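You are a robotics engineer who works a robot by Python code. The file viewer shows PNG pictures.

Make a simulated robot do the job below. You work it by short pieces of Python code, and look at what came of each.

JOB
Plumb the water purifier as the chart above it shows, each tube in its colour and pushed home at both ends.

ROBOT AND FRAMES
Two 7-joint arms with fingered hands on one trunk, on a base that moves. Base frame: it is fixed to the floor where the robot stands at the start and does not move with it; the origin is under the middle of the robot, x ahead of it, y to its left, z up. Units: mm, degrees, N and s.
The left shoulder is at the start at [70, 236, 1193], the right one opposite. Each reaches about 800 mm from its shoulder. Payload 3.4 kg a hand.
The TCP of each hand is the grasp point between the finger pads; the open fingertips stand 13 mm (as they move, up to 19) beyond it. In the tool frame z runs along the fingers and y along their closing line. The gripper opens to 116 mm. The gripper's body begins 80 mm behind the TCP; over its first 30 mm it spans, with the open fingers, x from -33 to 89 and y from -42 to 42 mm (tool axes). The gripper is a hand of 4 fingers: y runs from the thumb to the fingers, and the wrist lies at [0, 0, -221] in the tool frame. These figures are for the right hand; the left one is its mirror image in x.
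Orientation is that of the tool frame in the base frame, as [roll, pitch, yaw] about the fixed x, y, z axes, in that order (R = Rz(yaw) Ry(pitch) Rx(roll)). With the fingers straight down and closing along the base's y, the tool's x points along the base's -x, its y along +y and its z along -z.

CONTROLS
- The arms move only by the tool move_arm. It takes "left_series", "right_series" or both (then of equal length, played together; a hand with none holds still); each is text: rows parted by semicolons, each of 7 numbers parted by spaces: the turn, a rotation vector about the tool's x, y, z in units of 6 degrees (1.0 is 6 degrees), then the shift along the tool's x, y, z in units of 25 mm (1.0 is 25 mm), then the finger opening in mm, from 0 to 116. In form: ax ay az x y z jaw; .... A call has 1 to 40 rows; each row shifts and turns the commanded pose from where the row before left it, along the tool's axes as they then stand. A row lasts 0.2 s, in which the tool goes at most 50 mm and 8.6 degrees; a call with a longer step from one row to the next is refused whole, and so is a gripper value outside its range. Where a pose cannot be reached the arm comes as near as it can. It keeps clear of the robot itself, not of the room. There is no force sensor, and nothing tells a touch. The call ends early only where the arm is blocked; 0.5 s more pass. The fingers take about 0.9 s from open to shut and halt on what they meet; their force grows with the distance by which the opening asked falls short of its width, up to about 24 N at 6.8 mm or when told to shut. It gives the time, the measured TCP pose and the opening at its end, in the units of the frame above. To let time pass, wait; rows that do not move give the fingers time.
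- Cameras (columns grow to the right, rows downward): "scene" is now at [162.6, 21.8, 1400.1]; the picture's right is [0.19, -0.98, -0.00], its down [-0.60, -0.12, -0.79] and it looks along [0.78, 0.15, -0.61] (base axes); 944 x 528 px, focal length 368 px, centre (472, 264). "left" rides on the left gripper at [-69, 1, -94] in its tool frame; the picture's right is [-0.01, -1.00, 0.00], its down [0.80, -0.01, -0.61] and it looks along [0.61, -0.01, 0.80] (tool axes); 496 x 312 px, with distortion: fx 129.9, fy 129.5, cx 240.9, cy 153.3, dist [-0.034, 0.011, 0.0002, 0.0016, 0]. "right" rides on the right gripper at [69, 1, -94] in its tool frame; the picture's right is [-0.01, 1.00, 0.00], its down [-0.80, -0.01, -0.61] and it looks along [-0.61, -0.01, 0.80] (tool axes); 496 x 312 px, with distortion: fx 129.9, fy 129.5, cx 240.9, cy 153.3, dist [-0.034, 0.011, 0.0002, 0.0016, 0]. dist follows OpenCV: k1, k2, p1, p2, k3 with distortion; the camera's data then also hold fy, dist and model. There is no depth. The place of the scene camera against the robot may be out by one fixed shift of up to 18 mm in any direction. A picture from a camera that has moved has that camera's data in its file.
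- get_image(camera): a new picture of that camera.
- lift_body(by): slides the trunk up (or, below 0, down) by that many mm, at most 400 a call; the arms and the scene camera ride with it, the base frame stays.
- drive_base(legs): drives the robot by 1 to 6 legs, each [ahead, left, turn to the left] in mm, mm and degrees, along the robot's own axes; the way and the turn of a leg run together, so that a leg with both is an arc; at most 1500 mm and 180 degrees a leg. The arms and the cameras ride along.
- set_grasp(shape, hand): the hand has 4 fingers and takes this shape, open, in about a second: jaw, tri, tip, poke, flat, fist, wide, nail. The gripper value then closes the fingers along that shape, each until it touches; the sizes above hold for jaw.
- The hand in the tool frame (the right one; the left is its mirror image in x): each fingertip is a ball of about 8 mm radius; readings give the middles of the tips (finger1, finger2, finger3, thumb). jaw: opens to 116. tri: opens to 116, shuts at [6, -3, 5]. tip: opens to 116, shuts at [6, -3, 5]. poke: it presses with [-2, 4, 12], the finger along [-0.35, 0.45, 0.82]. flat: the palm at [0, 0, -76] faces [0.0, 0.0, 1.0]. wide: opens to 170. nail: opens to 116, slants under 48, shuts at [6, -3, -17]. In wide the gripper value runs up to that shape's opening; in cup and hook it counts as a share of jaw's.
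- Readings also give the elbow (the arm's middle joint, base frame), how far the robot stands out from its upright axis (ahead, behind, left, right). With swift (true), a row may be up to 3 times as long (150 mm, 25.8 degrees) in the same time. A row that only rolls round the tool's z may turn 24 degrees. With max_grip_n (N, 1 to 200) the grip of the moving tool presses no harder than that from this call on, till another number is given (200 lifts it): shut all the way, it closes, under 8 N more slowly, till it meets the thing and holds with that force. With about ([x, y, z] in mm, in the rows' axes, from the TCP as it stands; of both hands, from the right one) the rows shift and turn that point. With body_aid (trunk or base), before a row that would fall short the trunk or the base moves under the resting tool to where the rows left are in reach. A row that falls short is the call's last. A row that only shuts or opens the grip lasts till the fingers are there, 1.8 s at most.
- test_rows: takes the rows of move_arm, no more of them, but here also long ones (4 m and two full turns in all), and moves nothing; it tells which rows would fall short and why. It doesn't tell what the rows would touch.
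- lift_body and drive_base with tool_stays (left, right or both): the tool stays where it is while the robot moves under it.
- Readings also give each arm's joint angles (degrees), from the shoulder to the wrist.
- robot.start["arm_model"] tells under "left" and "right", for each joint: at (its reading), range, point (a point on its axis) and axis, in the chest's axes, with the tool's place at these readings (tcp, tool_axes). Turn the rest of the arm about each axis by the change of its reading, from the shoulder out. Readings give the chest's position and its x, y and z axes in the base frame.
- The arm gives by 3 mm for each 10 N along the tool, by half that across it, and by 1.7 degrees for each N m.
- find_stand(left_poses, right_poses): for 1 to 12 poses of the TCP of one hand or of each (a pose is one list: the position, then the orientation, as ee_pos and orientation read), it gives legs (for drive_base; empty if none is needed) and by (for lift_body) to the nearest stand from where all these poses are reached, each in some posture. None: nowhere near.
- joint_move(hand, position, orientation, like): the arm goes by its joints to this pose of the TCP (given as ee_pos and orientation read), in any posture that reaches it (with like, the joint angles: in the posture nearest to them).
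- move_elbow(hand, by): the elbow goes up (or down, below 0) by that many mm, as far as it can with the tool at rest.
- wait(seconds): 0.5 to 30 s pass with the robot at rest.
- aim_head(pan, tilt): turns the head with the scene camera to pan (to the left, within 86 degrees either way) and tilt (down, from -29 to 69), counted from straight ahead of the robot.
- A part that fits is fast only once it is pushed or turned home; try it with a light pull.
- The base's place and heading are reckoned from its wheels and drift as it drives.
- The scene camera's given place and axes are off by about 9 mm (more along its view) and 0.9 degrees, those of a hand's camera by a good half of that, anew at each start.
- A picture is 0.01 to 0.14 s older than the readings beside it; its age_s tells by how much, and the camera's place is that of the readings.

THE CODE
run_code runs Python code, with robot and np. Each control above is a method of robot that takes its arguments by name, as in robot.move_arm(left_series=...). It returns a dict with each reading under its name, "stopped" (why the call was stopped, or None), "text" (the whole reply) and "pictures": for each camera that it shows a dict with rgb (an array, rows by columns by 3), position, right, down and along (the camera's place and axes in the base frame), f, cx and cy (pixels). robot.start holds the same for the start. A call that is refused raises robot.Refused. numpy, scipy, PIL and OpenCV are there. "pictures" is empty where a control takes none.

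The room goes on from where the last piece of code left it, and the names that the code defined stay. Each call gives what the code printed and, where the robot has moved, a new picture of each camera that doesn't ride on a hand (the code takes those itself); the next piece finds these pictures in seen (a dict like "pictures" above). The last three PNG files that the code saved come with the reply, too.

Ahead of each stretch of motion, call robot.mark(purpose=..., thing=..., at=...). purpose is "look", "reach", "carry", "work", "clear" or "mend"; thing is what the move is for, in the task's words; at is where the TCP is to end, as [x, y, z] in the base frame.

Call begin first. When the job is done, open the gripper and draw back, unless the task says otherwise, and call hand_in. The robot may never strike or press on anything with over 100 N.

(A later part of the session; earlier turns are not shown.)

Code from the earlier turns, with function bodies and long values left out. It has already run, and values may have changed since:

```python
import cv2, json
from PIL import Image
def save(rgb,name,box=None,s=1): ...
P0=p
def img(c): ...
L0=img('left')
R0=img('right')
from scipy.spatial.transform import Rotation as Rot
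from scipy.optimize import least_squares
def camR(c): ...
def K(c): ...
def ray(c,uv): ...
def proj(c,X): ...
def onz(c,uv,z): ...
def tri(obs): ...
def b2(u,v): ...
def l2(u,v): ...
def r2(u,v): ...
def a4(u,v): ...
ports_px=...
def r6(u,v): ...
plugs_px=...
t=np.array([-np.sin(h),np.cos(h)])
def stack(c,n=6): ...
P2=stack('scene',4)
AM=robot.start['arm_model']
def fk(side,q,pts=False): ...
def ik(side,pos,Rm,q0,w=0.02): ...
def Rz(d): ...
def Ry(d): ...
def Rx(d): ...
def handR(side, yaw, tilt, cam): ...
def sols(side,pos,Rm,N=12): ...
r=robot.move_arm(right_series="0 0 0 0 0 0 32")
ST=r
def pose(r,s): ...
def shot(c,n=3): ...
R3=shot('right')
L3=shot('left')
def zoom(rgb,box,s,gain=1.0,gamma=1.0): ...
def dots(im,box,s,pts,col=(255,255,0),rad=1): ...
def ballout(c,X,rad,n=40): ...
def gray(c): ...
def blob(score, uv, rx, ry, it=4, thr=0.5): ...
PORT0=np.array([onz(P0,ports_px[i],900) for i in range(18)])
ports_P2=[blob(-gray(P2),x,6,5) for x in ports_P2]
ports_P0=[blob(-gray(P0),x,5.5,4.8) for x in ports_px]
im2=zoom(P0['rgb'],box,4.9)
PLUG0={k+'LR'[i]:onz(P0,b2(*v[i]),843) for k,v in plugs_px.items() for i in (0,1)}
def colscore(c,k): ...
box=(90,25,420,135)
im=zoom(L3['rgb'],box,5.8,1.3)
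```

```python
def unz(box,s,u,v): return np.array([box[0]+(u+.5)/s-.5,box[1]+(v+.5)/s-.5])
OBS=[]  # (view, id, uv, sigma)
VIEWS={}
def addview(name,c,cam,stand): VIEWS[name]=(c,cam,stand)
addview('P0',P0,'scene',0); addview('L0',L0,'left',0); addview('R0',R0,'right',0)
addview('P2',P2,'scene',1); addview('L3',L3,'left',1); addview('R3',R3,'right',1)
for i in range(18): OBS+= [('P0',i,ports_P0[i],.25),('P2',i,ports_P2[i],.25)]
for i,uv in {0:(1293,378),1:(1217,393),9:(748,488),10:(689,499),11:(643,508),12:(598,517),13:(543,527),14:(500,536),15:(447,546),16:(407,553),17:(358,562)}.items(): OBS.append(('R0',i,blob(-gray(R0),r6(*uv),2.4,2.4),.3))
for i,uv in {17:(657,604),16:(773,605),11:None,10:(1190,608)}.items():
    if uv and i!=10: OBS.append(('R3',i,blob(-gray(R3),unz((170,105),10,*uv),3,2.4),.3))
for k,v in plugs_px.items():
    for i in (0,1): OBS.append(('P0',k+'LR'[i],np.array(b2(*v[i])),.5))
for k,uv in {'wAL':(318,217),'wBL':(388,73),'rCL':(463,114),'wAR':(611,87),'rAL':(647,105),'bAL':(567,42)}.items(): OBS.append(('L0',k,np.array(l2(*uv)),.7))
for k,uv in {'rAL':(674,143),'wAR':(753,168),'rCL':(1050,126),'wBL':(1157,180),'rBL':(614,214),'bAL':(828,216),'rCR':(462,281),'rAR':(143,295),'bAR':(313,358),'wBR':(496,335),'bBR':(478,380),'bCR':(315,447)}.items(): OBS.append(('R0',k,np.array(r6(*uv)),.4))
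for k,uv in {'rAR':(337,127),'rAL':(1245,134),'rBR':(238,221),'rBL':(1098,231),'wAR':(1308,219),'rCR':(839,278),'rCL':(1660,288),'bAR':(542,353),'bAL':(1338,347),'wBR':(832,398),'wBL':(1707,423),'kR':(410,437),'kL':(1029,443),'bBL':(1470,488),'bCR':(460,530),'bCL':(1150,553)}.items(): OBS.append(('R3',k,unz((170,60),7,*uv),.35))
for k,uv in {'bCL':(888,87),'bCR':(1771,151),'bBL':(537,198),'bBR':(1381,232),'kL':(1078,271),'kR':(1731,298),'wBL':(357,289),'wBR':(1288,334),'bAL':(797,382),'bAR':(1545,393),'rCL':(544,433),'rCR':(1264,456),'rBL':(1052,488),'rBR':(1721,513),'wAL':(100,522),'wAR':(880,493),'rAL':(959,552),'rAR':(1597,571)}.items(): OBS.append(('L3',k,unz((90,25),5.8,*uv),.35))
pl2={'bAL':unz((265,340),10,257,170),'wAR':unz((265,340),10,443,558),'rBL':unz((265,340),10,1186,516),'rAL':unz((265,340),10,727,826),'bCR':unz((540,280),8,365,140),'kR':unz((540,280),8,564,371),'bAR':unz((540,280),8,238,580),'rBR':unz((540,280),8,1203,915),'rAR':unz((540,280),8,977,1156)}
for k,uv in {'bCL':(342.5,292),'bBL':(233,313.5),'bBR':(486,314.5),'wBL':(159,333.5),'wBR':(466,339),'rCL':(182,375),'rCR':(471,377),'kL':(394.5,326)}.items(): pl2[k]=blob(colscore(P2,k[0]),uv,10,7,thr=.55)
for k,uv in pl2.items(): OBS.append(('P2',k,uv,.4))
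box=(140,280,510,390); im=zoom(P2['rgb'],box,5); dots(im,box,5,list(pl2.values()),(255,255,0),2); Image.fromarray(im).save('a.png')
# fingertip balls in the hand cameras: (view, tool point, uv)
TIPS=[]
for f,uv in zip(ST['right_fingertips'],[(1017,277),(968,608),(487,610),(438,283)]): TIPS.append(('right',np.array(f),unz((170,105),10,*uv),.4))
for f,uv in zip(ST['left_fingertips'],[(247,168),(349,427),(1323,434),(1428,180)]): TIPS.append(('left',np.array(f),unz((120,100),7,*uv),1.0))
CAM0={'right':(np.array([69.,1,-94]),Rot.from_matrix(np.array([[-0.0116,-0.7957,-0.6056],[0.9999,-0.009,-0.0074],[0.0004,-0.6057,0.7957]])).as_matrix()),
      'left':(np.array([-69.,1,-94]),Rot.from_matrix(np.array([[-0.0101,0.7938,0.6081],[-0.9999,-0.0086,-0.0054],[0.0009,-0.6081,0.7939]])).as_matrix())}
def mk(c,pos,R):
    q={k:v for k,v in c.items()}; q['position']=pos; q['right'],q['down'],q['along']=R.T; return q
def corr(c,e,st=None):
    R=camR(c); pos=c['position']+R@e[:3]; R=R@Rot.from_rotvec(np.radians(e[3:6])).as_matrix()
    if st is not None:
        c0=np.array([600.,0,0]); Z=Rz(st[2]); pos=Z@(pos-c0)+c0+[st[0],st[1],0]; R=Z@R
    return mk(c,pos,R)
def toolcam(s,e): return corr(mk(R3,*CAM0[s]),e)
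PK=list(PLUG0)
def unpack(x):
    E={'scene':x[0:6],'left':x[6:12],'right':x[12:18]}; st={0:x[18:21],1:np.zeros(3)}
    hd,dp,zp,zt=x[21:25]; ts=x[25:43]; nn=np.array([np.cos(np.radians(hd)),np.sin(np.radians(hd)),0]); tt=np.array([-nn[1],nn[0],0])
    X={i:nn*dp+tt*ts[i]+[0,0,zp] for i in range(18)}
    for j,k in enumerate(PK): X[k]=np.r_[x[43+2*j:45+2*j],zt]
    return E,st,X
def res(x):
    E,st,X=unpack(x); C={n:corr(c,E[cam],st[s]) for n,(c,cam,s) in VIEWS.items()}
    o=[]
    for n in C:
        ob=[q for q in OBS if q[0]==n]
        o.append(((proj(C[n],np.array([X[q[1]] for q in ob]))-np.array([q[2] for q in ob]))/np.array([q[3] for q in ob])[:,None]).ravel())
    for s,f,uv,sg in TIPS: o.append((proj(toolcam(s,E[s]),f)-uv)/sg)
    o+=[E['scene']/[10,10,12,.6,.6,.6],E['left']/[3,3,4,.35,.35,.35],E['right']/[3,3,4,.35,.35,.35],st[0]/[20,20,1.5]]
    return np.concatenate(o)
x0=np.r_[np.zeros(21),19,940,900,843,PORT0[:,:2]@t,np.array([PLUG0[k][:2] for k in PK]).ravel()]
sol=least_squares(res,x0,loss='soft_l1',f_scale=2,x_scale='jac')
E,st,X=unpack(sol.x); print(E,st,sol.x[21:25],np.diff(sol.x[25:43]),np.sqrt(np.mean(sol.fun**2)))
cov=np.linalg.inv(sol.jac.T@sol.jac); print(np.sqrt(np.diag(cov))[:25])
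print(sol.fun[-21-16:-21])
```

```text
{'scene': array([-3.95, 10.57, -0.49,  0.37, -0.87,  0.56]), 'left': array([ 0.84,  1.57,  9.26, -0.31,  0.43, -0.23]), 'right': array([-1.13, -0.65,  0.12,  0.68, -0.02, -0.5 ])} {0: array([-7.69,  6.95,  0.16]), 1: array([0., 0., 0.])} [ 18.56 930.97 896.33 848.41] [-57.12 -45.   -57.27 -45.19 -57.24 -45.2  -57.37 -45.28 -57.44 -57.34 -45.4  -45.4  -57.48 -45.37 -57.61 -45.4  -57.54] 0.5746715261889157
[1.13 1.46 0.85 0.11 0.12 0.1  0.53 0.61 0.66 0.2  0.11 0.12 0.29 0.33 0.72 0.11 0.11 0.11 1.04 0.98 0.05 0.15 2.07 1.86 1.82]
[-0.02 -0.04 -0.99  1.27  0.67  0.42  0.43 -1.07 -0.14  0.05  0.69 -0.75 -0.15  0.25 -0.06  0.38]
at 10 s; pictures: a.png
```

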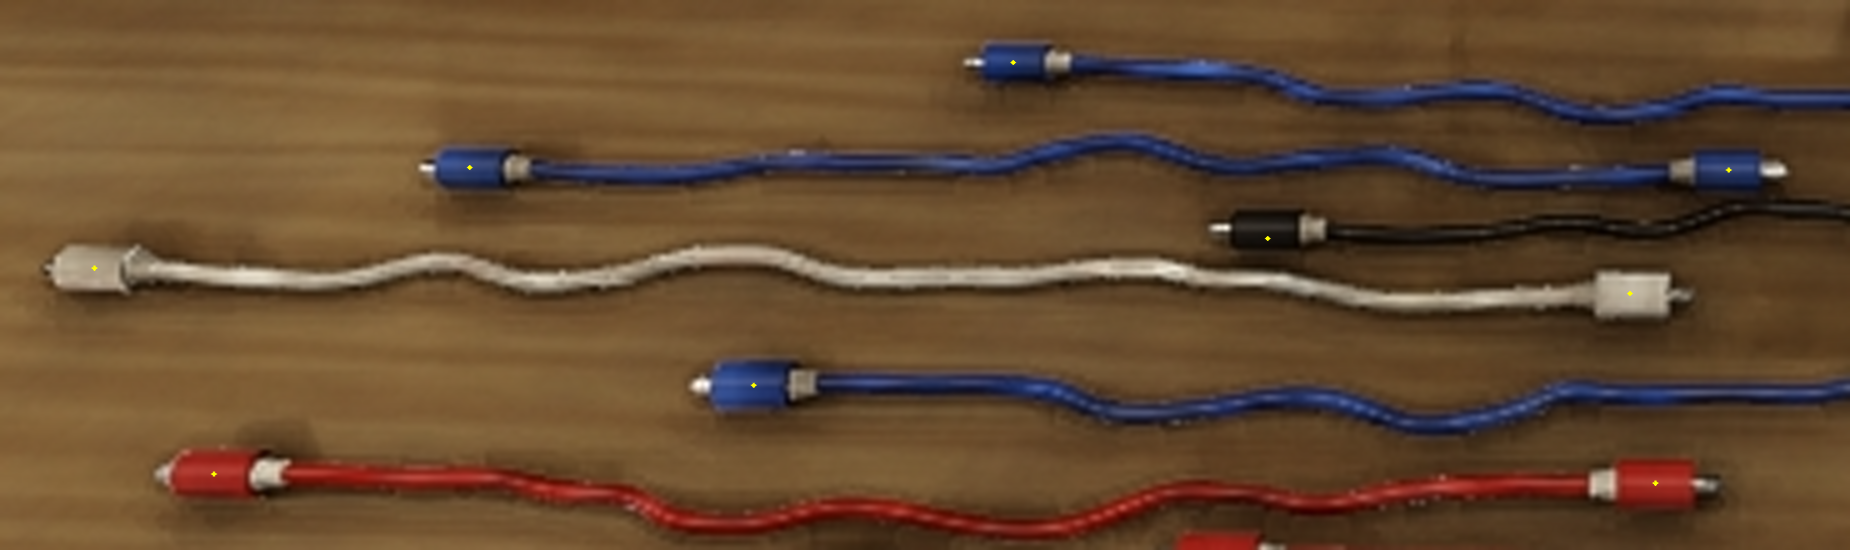

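```python
HD=sol.x[21]; DP=sol.x[22]; ZP=sol.x[23]; ZT=sol.x[24]; TS=sol.x[25:43].copy()
W=Rz(HD)  # bench axes: d (depth), t (left), z
def toW(p): return np.asarray(p)@W
def frW(p): return np.asarray(p)@W.T
def topview(c,d0,d1,t0,t1,z,s,grid=50):
    T,D=np.meshgrid(np.arange(t1,t0,-1/s),np.arange(d1,d0,-1/s))
    uv=proj(c,frW(np.stack([D.ravel(),T.ravel(),np.full(D.size,z)],1))).astype(np.float32)
    im=cv2.remap(c['rgb'],uv[:,0].reshape(D.shape),uv[:,1].reshape(D.shape),cv2.INTER_CUBIC)
    if grid:
        for tt in np.arange(np.ceil(t0/grid)*grid,t1,grid):
            x=int((t1-tt)*s); cv2.line(im,(x,0),(x,10),(255,255,0)); cv2.putText(im,str(int(tt)),(x-15,24),0,.4,(255,255,0))
        for dd in np.arange(np.ceil(d0/grid)*grid,d1,grid):
            y=int((d1-dd)*s); cv2.line(im,(0,y),(10,y),(255,255,0)); cv2.putText(im,str(int(dd)),(12,y+4),0,.4,(255,255,0))
    return im
C2=corr(P2,E['scene'])
Image.fromarray(topview(C2,480,960,-780,280,ZT-2,1.8)).save('a.png')
for k in PK: print(k,toW(X[k]))
print('ports t',TS)
print('robot',toW([302.3,-293.5,0]),toW(ST['chest position']))
print('edge',toW(onz(C2,(400,455),840.5)),toW(onz(C2,(765,456),840.5)))
C0=corr(P0,E['scene'],st[0])
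print('leg foot R',toW(onz(C0,(683,510),0)),toW(onz(C0,(666,500),0)))
for z in (700,750,780): print('leg top',z,toW(onz(C2,(640,462),z)),toW(onz(C2,(660,462),z)),toW(onz(C2,(697,462),z)))
CR=corr(R3,E['right'])
for z in (150,200,250,300): print('base',z,[toW(onz(CR,(u/3,v/3),z)).round() for u,v in ((700,20),(920,10),(735,125),(860,125))])
print('face top',toW(onz(C2,unz((355,185),7,930,140),940)),toW(onz(C2,unz((355,185),7,930,140),945)))
def ond(c,uv,d):
    rr=toW(ray(c,uv)); p=toW(c['position']); return p+rr*(d-p[0])/rr[0]
print('face top',ond(C2,unz((355,185),7,930,140),DP),'bottom',ond(C2,unz((355,185),7,930,433),DP),'plate',toW(onz(C2,unz((355,185),7,930,458),840.5)))
print('collar front',toW(onz(C2,unz((355,185),7,930,115),ond(C2,unz((355,185),7,930,140),DP)[2])))
print('cartridge top', ond(C2,(489,101),DP+45), 'wall',toW(onz(C2,(620,200),840.5)))
save(P2['rgb'],'b.png',(540,430,800,528),5)
```

```text
wAL [564.08 428.03 848.41]
wAR [ 595.87 -110.16  848.41]
wBL [707.47 193.95 848.41]
wBR [ 699.04 -344.81  848.41]
rAL [ 556.29 -164.34  848.41]
rAR [ 557.85 -625.21  848.41]
rBL [ 603.51 -221.49  848.41]
rBR [ 602.77 -682.47  848.41]
rCL [629.42 105.41 848.41]
rCR [ 629.24 -354.92  848.41]
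bAL [662.54 -56.24 848.41]
bAR [ 673.48 -516.01  848.41]
bBL [751.73  81.29 848.41]
bBR [ 751.44 -378.48  848.41]
bCL [ 802.41 -105.09  848.41]
bCR [ 791.01 -565.11  848.41]
kL [ 724.5  -215.58  848.41]
kR [ 726.02 -595.05  848.41]
ports t [ 310.56  253.44  208.44  151.16  105.97   48.72    3.52  -53.85  -99.12 -156.57 -213.91 -259.31 -304.71 -362.18 -407.56 -465.16 -510.56 -568.1 ]
robot [ 193.18 -374.44    0.  ] [ 197.67 -376.16 1194.1 ]
edge [ 515.98 -259.92  840.5 ] [ 519.81 -751.97  840.5 ]
leg foot R [ 544.63 -743.51    0.  ] [ 579.52 -704.13    0.  ]
leg top 700 [ 554.16 -638.49  700.  ] [ 554.52 -671.92  700.  ] [ 555.17 -733.61  700.  ]
leg top 750 [ 538.66 -618.74  750.  ] [ 538.99 -649.71  750.  ] [ 539.59 -706.86  750.  ]
leg top 780 [ 529.35 -606.9   780.  ] [ 529.67 -636.38  780.  ] [ 530.24 -690.81  780.  ]
base 150 [array([ 229., -599.,  150.]), array([ 212., -131.,  150.]), array([ 403., -518.,  150.]), array([ 400., -217.,  150.])]
base 200 [array([ 240., -596.,  200.]), array([ 224., -148.,  200.]), array([ 407., -519.,  200.]), array([ 404., -230.,  200.])]
base 250 [array([ 251., -594.,  250.]), array([ 236., -164.,  250.]), array([ 411., -520.,  250.]), array([ 408., -243.,  250.])]
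base 300 [array([ 262., -592.,  300.]), array([ 248., -181.,  300.]), array([ 415., -521.,  300.]), array([ 412., -257.,  300.])]
face top [ 956.82 -384.25  940.  ] [ 949.83 -384.09  945.  ]
face top [ 930.97 -383.67  958.49] bottom [ 930.97 -384.98  849.67] plate [ 929.66 -385.08  840.5 ]
collar front [ 942.83 -383.83  958.49]
cartridge top [ 975.97 -384.77 1137.36] wall [1112.43 -717.17  840.5 ]
at 10 s; pictures: a.png, b.png
```

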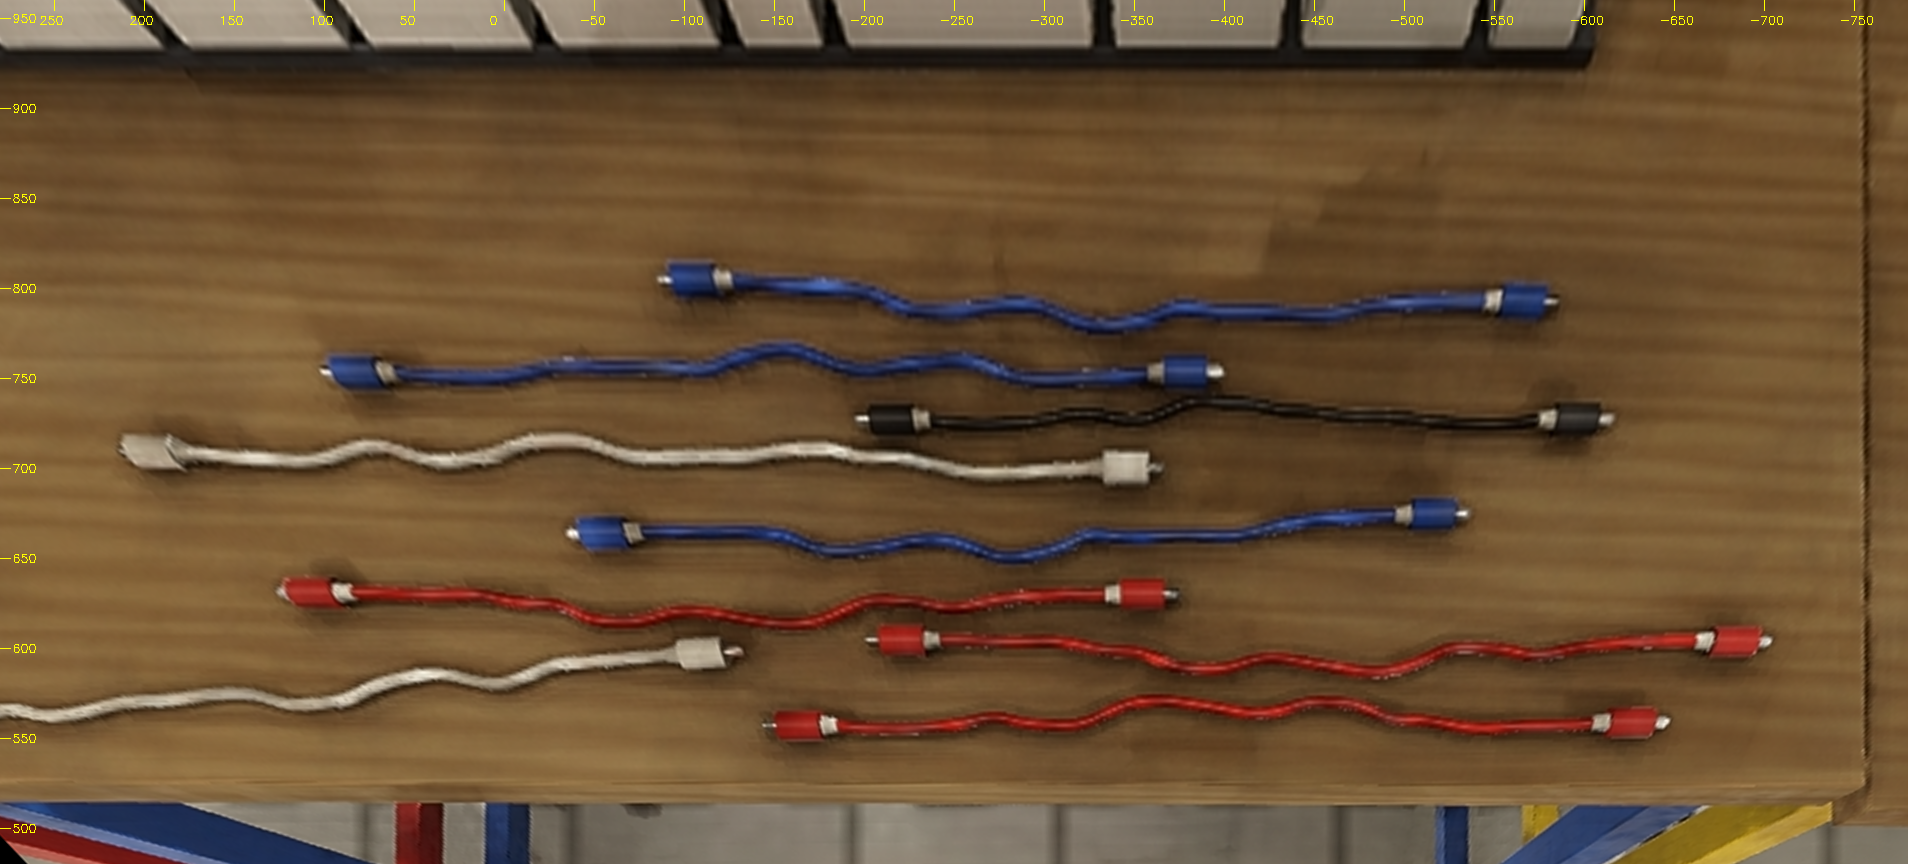

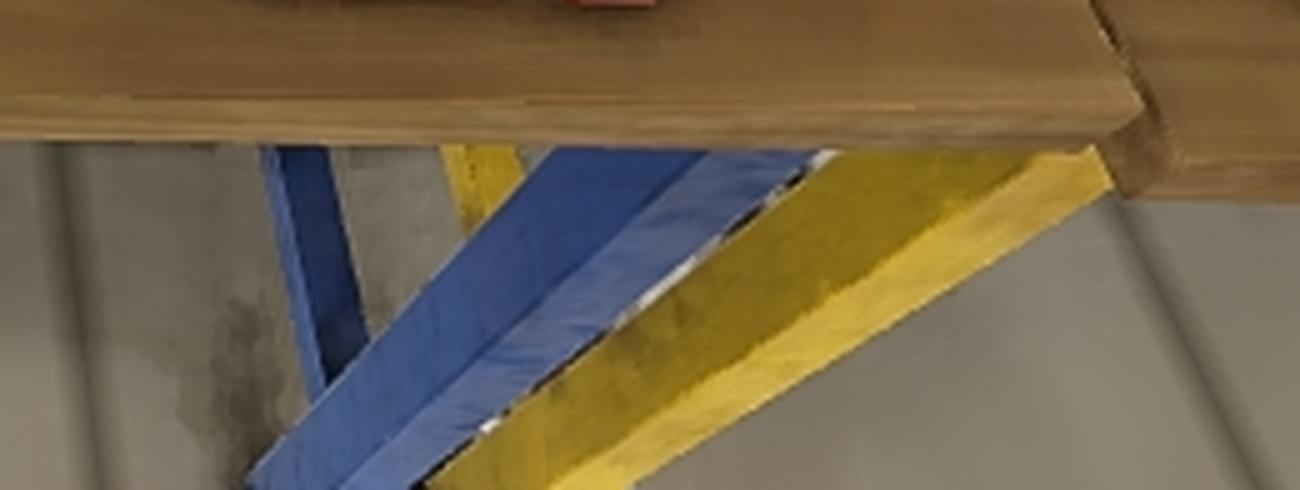

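```python
def gpoint(s): return np.array([-19. if s=='right' else 19.,0,4.7])
def grip_pose(s,G,yaw,tilt):
    # G: bench coordinates of the front pair's middle; yaw: the plug's heading in bench axes
    R=handR(s,yaw,tilt,'rear'); return np.asarray(G,float)-R@gpoint(s),R
def chest_local(pW,RW,stand,zc=1194.): return pW-np.array([stand[0],stand[1],zc]),RW
def family(s,pos,Rm,q0):
    out=[]
    for q3 in (-20,-35,-50,-65,-80,-95):
        rg=np.array(AM[s]['range'])
        def f(q):
            p,R=fk(s,q); return np.r_[p-pos,Rot.from_matrix(R@Rm.T).as_rotvec()*300,(q[2]-q3)]
        so=least_squares(f,q0,bounds=(rg[:,0],rg[:,1])); out.append((so.x,np.linalg.norm(so.fun)))
    return out
stand=(334,-410)
for s,G,yaw in (('right',(791,-560,920),-90),('right',(913,-568,896),0),('right',(913,-465,896),0),('left',(802,-110,920),90),('left',(913,-408,896),0)):
    pos,Rm=chest_local(*grip_pose(s,G,yaw,2),stand)
    print(s,G,yaw)
    for q,e in family(s,pos,Rm,np.array([60,30,-60,80,60,-85,0.])): print('   ',q.round(),round(e,1),fk(s,q,True)[2][3].round())
```

```text
right (791, -560, 920) -90
    [  45.   26.  -45.  102.   51. -115.   51.] 26.2 [ 263. -338. -164.]
    [  47.   26.  -46.  102.   53. -115.   52.] 12.1 [ 267. -339. -159.]
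    [  50.   28.  -50.  102.   56. -114.   54.] 0.0 [ 272. -344. -148.]
    [  62.   34.  -65.  102.   68. -104.   60.] 0.0 [ 285. -369. -102.]
    [ 74.  38. -80. 102.  77. -95.  63.] 0.0 [ 294. -381.  -58.]
    [ 87.  38. -95. 102.  85. -86.  64.] 0.0 [ 300. -382.  -14.]
right (913, -568, 896) 0
    [  45.    4.  -20.   74.   18. -113.  -71.] 0.0 [ 279. -246. -175.]
    [  50.   14.  -35.   74.   36. -108.  -61.] 0.0 [ 288. -288. -155.]
    [  57.   22.  -50.   74.   51. -102.  -54.] 0.0 [ 298. -317. -126.]
    [ 66.  27. -65.  74.  64. -95. -49.] 0.0 [ 306. -336.  -93.]
    [ 75.  29. -80.  74.  75. -87. -47.] 0.0 [ 312. -346.  -60.]
    [ 84.  30. -95.  74.  86. -80. -45.] 0.0 [ 317. -347.  -26.]
right (913, -465, 896) 0
    [  48.  -11.  -20.   63.    7. -110.  -66.] 0.0 [ 284. -173. -157.]
    [  53.   -2.  -35.   63.   26. -107.  -57.] 0.0 [ 299. -209. -145.]
    [  59.    5.  -50.   63.   44. -102.  -49.] 0.0 [ 313. -237. -123.]
    [ 67.  10. -65.  63.  59. -95. -44.] 0.0 [ 324. -257.  -95.]
    [ 76.  12. -80.  63.  73. -88. -41.] 0.0 [ 333. -267.  -63.]
    [ 84.  13. -95.  63.  86. -81. -39.] 0.0 [ 339. -268.  -29.]
left (802, -110, 920) 90
    [  35.   41.  -27.  103.   52. -115.   31.] 7.3 [ 213.  405. -160.]
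    [  41.   46.  -35.  103.   59. -111.   35.] 0.0 [ 217.  421. -137.]
    [  51.   53.  -50.  103.   68. -103.   39.] 0.0 [219. 442. -98.]
    [ 63.  58. -65. 103.  75. -96.  41.] 0.0 [222. 453. -66.]
    [ 75.  60. -80. 103.  80. -90.  43.] 0.0 [226. 457. -37.]
    [ 87.  60. -95. 103.  85. -84.  43.] 0.0 [229. 458. -10.]
left (913, -408, 896) 0
    [  53.  -18.  -20.   52.    5. -105.  -62.] 0.0 [ 287.  140. -134.]
    [  57.  -11.  -35.   52.   23. -103.  -55.] 0.0 [ 302.  167. -126.]
    [ 62.  -5. -50.  52.  40. -99. -48.] 0.0 [ 315.  190. -109.]
    [ 69.  -1. -65.  52.  57. -94. -43.] 0.0 [326. 206. -86.]
    [ 76.   2. -80.  52.  72. -88. -40.] 0.0 [335. 215. -60.]
    [ 84.   2. -95.  52.  87. -81. -39.] 0.0 [340. 216. -31.]
at 10 s; pictures: none, as the robot has not moved
```

```python
def eul(R): return Rot.from_matrix(R).as_euler('xyz',degrees=True).tolist()
def brief(r):
    global ST; ST=r
    for s in ('left','right'):
        p_,R_=pose(r,s); G=toW(p_+R_@gpoint(s)); RW=W.T@R_; a=RW@np.array([-1. if s=='right' else 1,0,0])
        print(s,'G',G.round(1),'yaw %.1f tilt %.1f roll %.1f'%(np.degrees(np.arctan2(a[1],a[0])),np.degrees(np.arcsin(a[2])),np.degrees(np.arcsin(RW[2,1]))),'w',r[s+'_width'],'q',np.round(r[s+'_joint angles']).astype(int))
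    print('t',r['t'],'stopped',r['stopped'],'base',toW([*r['robot x, y, heading'][:2],0])[:2],round(r['robot x, y, heading'][2]-HD,2),'chest z',r['chest position'][2])
pR,RR=grip_pose('right',(791-140,-560+35,965),-90,1.5); pL,RL=grip_pose('left',(802-140,-110+35,965),90,1.5)
robot.mark(purpose="reach",thing="blue tube",at=frW(pR).tolist())
r=robot.set_grasp(shape='jaw',hand='right')
r=robot.joint_move(hand='right',position=frW(pR).tolist(),orientation=eul(W@RR),like=[70,36,-72,102,72,-100,61]); brief(r)
robot.mark(purpose="reach",thing="blue tube",at=frW(pL).tolist())
r=robot.joint_move(hand='left',position=frW(pL).tolist(),orientation=eul(W@RL),like=[70,59,-72,103,77,-94,42]); brief(r)
print(r['text'])
```

```text
left G [ 687.4 -102.6 1248.6] yaw -179.3 tilt 0.1 roll -0.0 w 116.0 q [ 128   36 -100   62  -68  115  -62]
right G [ 651.  -523.7  965.6] yaw -90.1 tilt 1.4 roll 0.1 w 115.4 q [  73   39  -71  106   79 -103   65]
t 14.7 stopped None base [ 193.18 -374.44] 0.64 chest z 1193.1
left G [661.9 -73.6 964.8] yaw 89.9 tilt 1.6 roll 0.1 w 116.1 q [ 71  59 -67 105  81 -99  42]
right G [ 651.2 -524.8  964. ] yaw -90.1 tilt 1.4 roll 0.1 w 115.4 q [  73   38  -70  106   78 -103   64]
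t 19.5 stopped None base [ 193.18 -374.44] 0.64 chest z 1194.0
t: 19.5
left_ee_pos: [657.0, 122.7, 969.0]
left_orientation: [179.9, -1.6, 108.5]
left_width: 116.1
left_shape: jaw
left_fingertips: [[-18.7, 65.8, 4.7], [18.4, 65.5, 4.9], [18.2, -65.7, 4.2], [-18.9, -65.5, 5.0]]
left_joint angles: [71.1, 58.8, -67.4, 104.7, 80.8, -99.4, 42.5]
left_elbow: [371.1, 211.3, 1151.0]
right_ee_pos: [778.3, -272.2, 968.2]
right_orientation: [179.9, 1.4, 108.5]
right_width: 115.4
right_shape: jaw
right_fingertips: [[19.0, 66.1, 5.5], [-19.0, 66.1, 5.5], [-18.5, -66.3, 3.7], [19.8, -66.0, 4.8]]
right_joint angles: [72.6, 38.4, -70.1, 105.7, 78.3, -103.1, 64.4]
right_elbow: [708.9, -562.4, 1135.7]
trunk travel left (down, up): [-700.0, 240.0]
robot x, y, heading: [302.3, -293.5, 19.2]
stands out: [547.0, 263.0, 529.0, 454.0]
chest position: [308.8, -292.9, 1194.0]
chest axes: [[0.9438, 0.3304, -0.0028], [-0.3304, 0.9438, -0.0005], [0.0025, 0.0014, 1.0]]
head pan, tilt: [0.0, 45.0]
at 19 s; pictures: scene
```

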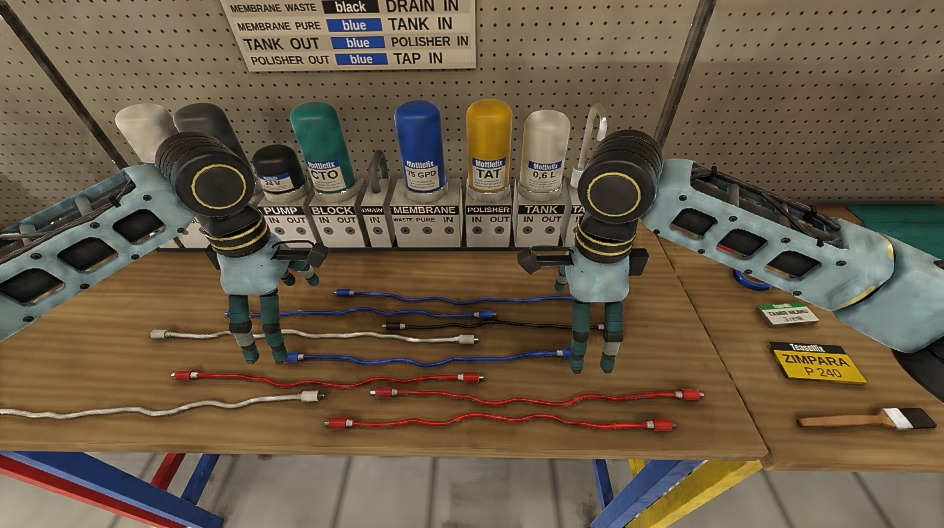

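```python
P4=shot('scene'); L4=shot('left'); R4=shot('right')
C4=corr(P4,E['scene'])
box=(500,120,700,390); im=zoom(P4['rgb'],box,4.5,1.3,.8)
p_,R_=pose(ST,'right')
for x in (-50,-33,0,33):
    dots(im,box,4.5,proj(C4,np.array([p_+R_@[x,0,z] for z in range(-260,20,20)])),(255,255,0),2)
for f in ST['right_fingertips']: dots(im,box,4.5,ballout(C4,p_+R_@f,8,16),(255,0,0),1)
box2=(150,120,350,390); im2=zoom(P4['rgb'],box2,4.5,1.3,.8)
p_,R_=pose(ST,'left')
for x in (50,33,0,-33):
    dots(im2,box2,4.5,proj(C4,np.array([p_+R_@[x,0,z] for z in range(-260,20,20)])),(255,255,0),2)
for f in ST['left_fingertips']: dots(im2,box2,4.5,ballout(C4,p_+R_@f,8,16),(255,0,0),1)
Image.fromarray(np.hstack([im2,im])).save('a.png')
for c,s,nm in ((L4,'left','b.png'),(R4,'right','c.png')):
    box=(0,0,496,312); im=zoom(c['rgb'],box,3.5); dots(im,box,3.5,proj(corr(c,E[s]),np.array([X[k] for k in PK]+[X[i] for i in range(18)])),(255,255,0),2); Image.fromarray(im).save(nm)
```

```text
at 19 s; pictures: a.png, b.png, c.png
```

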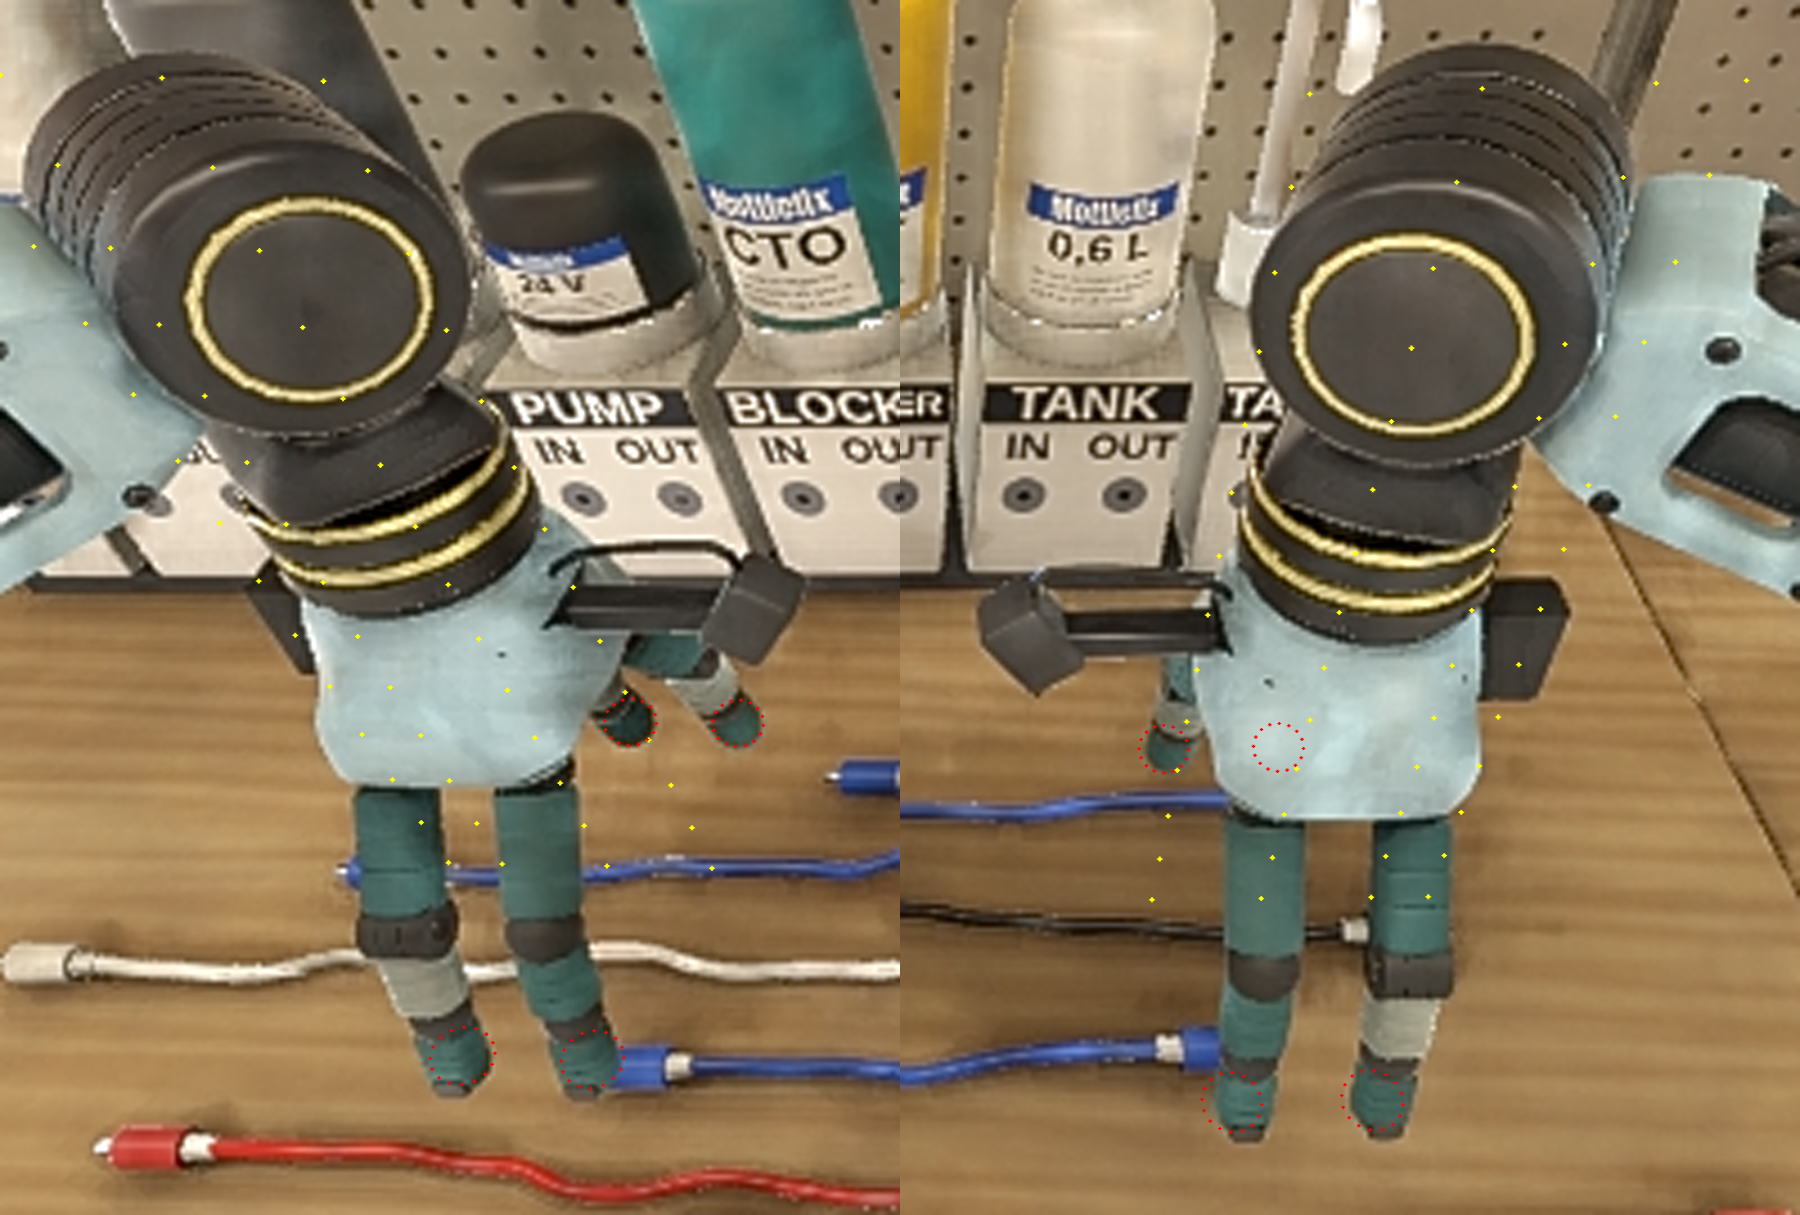

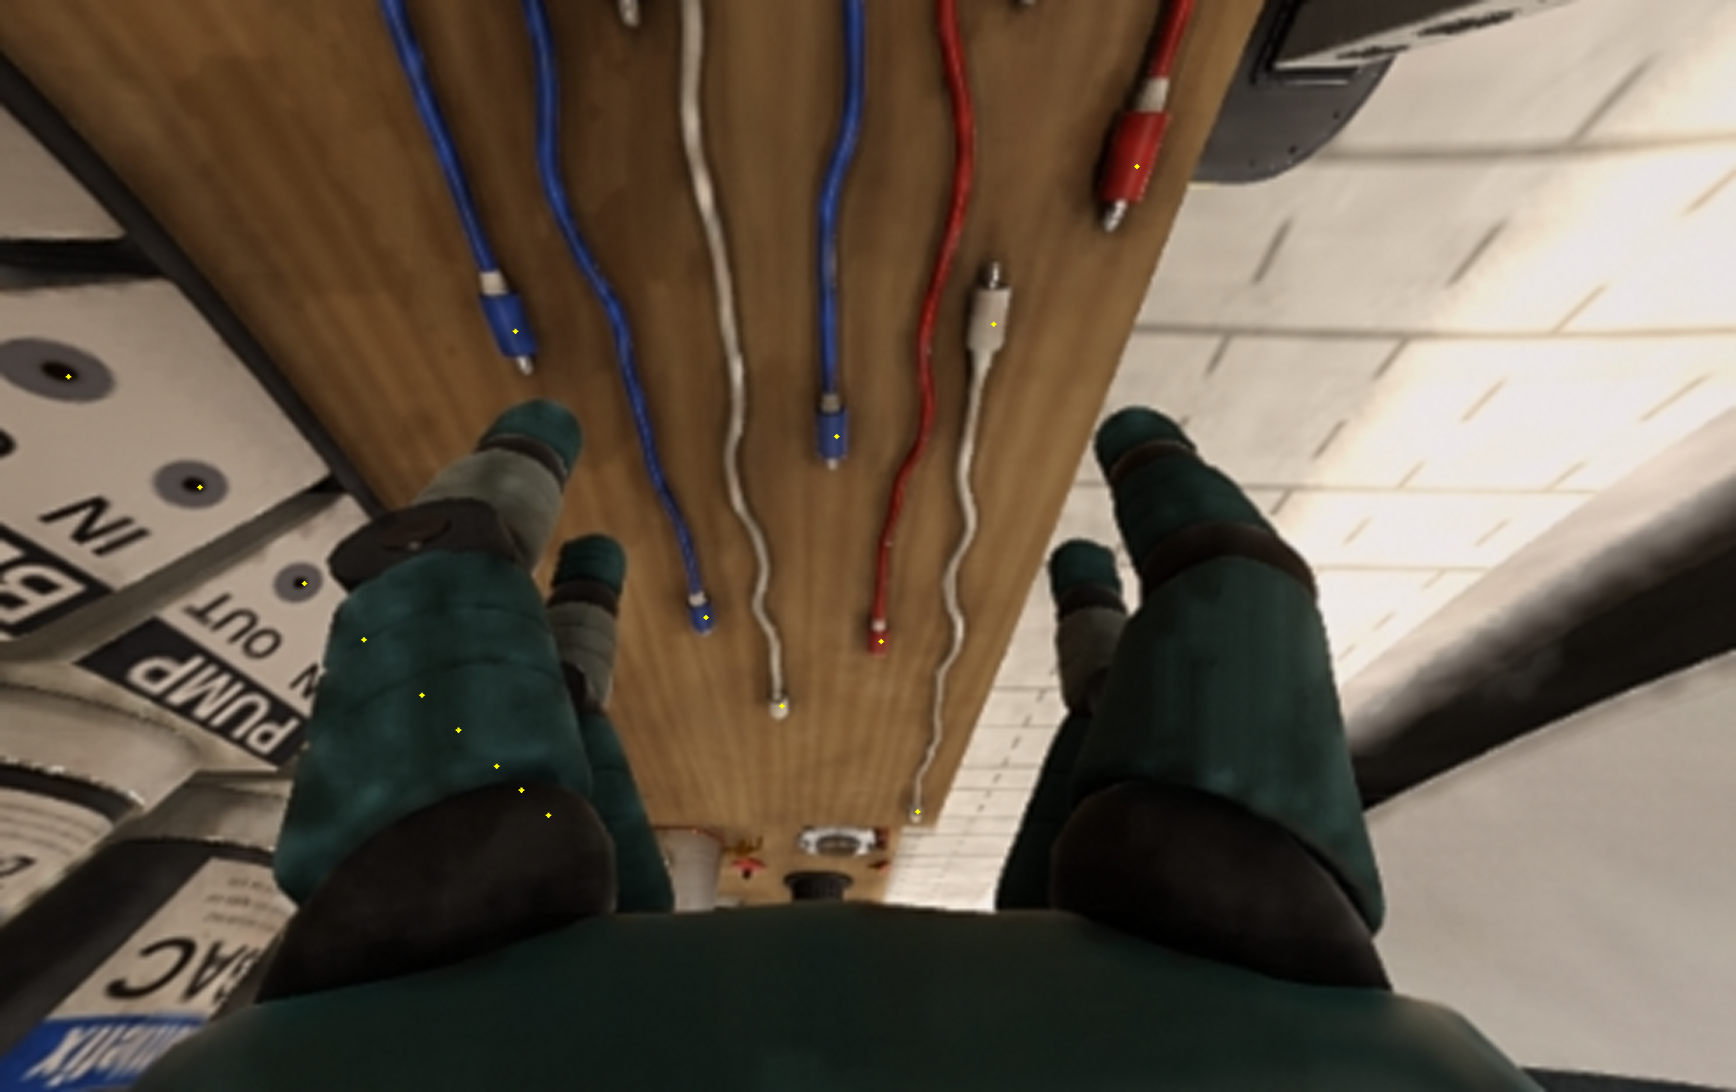

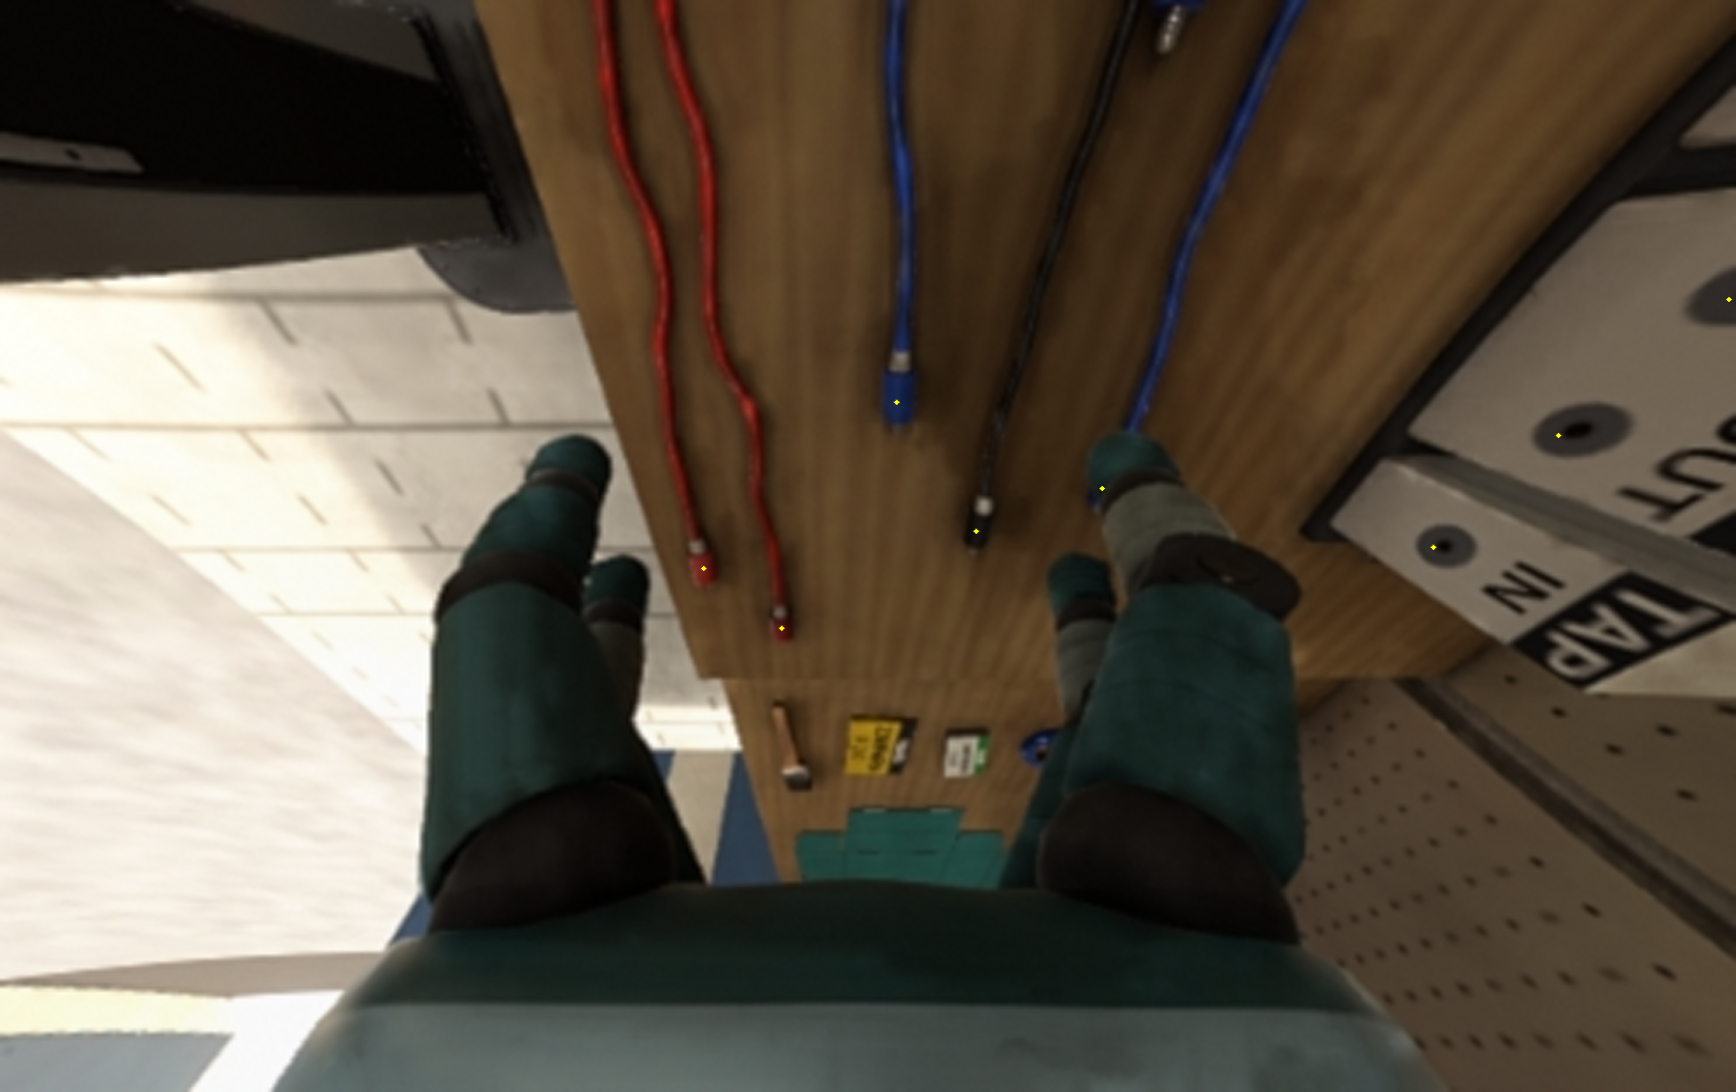

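```python
addview('L4',L4,'left',1); addview('R4',R4,'right',1)
b=(0,0)
for k,uv in {'bCL':(508,323),'bBL':(701,617),'wBL':(779,708),'bAL':(832,432),'rCL':(878,641),'wAR':(989,319),'rAL':(1132,159),'wAL':(915,814)}.items(): OBS.append(('L4',k,unz(b,3.5,*uv),.6))
for k,uv in {8:(60,372),7:(192,484),6:(298,582)}.items(): OBS.append(('L4',k,blob(-gray(L4),unz(b,3.5,*uv),*((7,5) if k==8 else (4,3.5) if k==7 else (3,3))),.35))
for k,uv in {'bAR':(899,397),'kR':(978,527),'rAR':(703,568),'rBR':(781,628)}.items(): OBS.append(('R4',k,unz(b,3.5,*uv),.6))
for k,uv in {16:(1579,430),17:(1445,546)}.items(): OBS.append(('R4',k,blob(-gray(R4),unz(b,3.5,*uv),*((7,5) if k==16 else (4,3.5))),.35))
OBS=[o for o in OBS if not(o[0]=='P2' and o[1]=='kL')]+[('P2','kL',unz((140,280),5,1266,230),.4)]
VN=list(VIEWS)
def res(x):
    E,st,X=unpack(x); dv=x[79:].reshape(-1,6)
    C={n:corr(VIEWS[n][0],E[VIEWS[n][1]]+dv[j],st[VIEWS[n][2]]) for j,n in enumerate(VN)}
    o=[]
    for n in C:
        ob=[q for q in OBS if q[0]==n]
        o.append(((proj(C[n],np.array([X[q[1]] for q in ob]))-np.array([q[2] for q in ob]))/np.array([q[3] for q in ob])[:,None]).ravel())
    for s,f,uv,sg in TIPS: o.append((proj(toolcam(s,E[s]),f)-uv)/sg)
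    o+=[E['scene']/[10,10,12,.6,.6,.6],E['left']/[3,3,5,.35,.35,.35],E['right']/[3,3,5,.35,.35,.35],st[0]/[20,20,1.5],(dv/[1,1,1,.12,.12,.12]).ravel()]
    return np.concatenate(o)
sol=least_squares(res,np.r_[sol.x[:79],np.zeros(6*len(VN))],loss='soft_l1',f_scale=2,x_scale='jac')
E,st,X=unpack(sol.x); print(E,st,sol.x[21:25],np.diff(sol.x[25:43]),np.sqrt(np.mean(sol.fun**2)))
cov=np.linalg.inv(sol.jac.T@sol.jac); print(np.sqrt(np.diag(cov))[:25]); print(dict(zip(VN,sol.x[79:].reshape(-1,6))))
for s,c in (('right',R4),('left',L4)):
    p_,R_=pose(ST,s); print(s,(c['position']-p_)@R_, np.degrees(Rot.from_matrix(CAM0[s][1].T@R_.T@camR(c)).as_rotvec()))
    pf,Rf=fk(s,ST[s+'_joint angles']); A=np.array(ST['chest axes']).T
    print(' fk-ee',A@pf+ST['chest position']-p_)
```

```text
{'scene': array([-5.75, 10.  ,  1.99,  0.45, -0.65,  0.62]), 'left': array([ 1.38,  2.31,  9.35, -0.02,  0.26, -0.09]), 'right': array([-0.91, -1.11,  0.76,  0.47, -0.11, -0.3 ])} {0: array([-5.84,  7.96,  0.18]), 1: array([0., 0., 0.])} [ 18.48 931.34 898.69 850.06] [-56.68 -44.74 -56.85 -44.87 -56.85 -44.76 -57.06 -45.08 -57.13 -57.04 -45.17 -45.18 -57.22 -45.18 -57.38 -45.09 -57.65] 0.47115787466533954
[1.48 1.94 1.29 0.16 0.15 0.13 0.56 0.52 0.63 0.14 0.14 0.13 0.33 0.37 0.67 0.14 0.13 0.13 1.38 1.36 0.12 0.15 1.39 1.29 1.26]
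{'P0': array([-0.13,  0.24,  0.75, -0.01,  0.04,  0.02]), 'L0': array([ 0.33,  0.25, -0.02, -0.03,  0.03,  0.02]), 'R0': array([ 0.14, -0.32,  0.06,  0.11,  0.04, -0.06]), 'P2': array([ 0.07, -0.15, -0.74,  0.02, -0.06,  0.  ]), 'L3': array([ 0.31, -0.35,  0.01, -0.01,  0.1 , -0.  ]), 'R3': array([ 0.41, -0.25, -0.18, -0.  , -0.01, -0.  ]), 'L4': array([-0.09,  1.64, -0.04,  0.01, -0.09, -0.03]), 'R4': array([ 0.35,  0.49,  1.19, -0.03, -0.01,  0.02])}
right [ 70.65  -0.6  -97.66] [-0.03  0.12 -0.19]
 fk-ee [-1.67 -0.56  2.42]
left [-71.42   0.18 -94.43] [0.1  0.15 0.09]
 fk-ee [-0.89 -1.17  1.33]
at 19 s; pictures: none, as the robot has not moved
```

```python
HD=sol.x[21]; DP=sol.x[22]; ZP=sol.x[23]; ZT=sol.x[24]; W=Rz(HD)
TS=sol.x[25:43].copy()
c=corr(L3,E['left']); box=(190,90,340,270); im=zoom(L3['rgb'],box,7,1.6,.6)
for dx,col in ((0,(255,0,0)),(100,(255,255,0)),(170,(0,255,0))):
    for tt in (-376+60,-376-60):
        dots(im,box,7,proj(c,frW(np.array([[195+dx,tt,z] for z in (300,500,700,800,840,900,1000,1100)]))),col,3)
Image.fromarray(im).save('a.png')
```

```text
at 19 s; pictures: a.png
```

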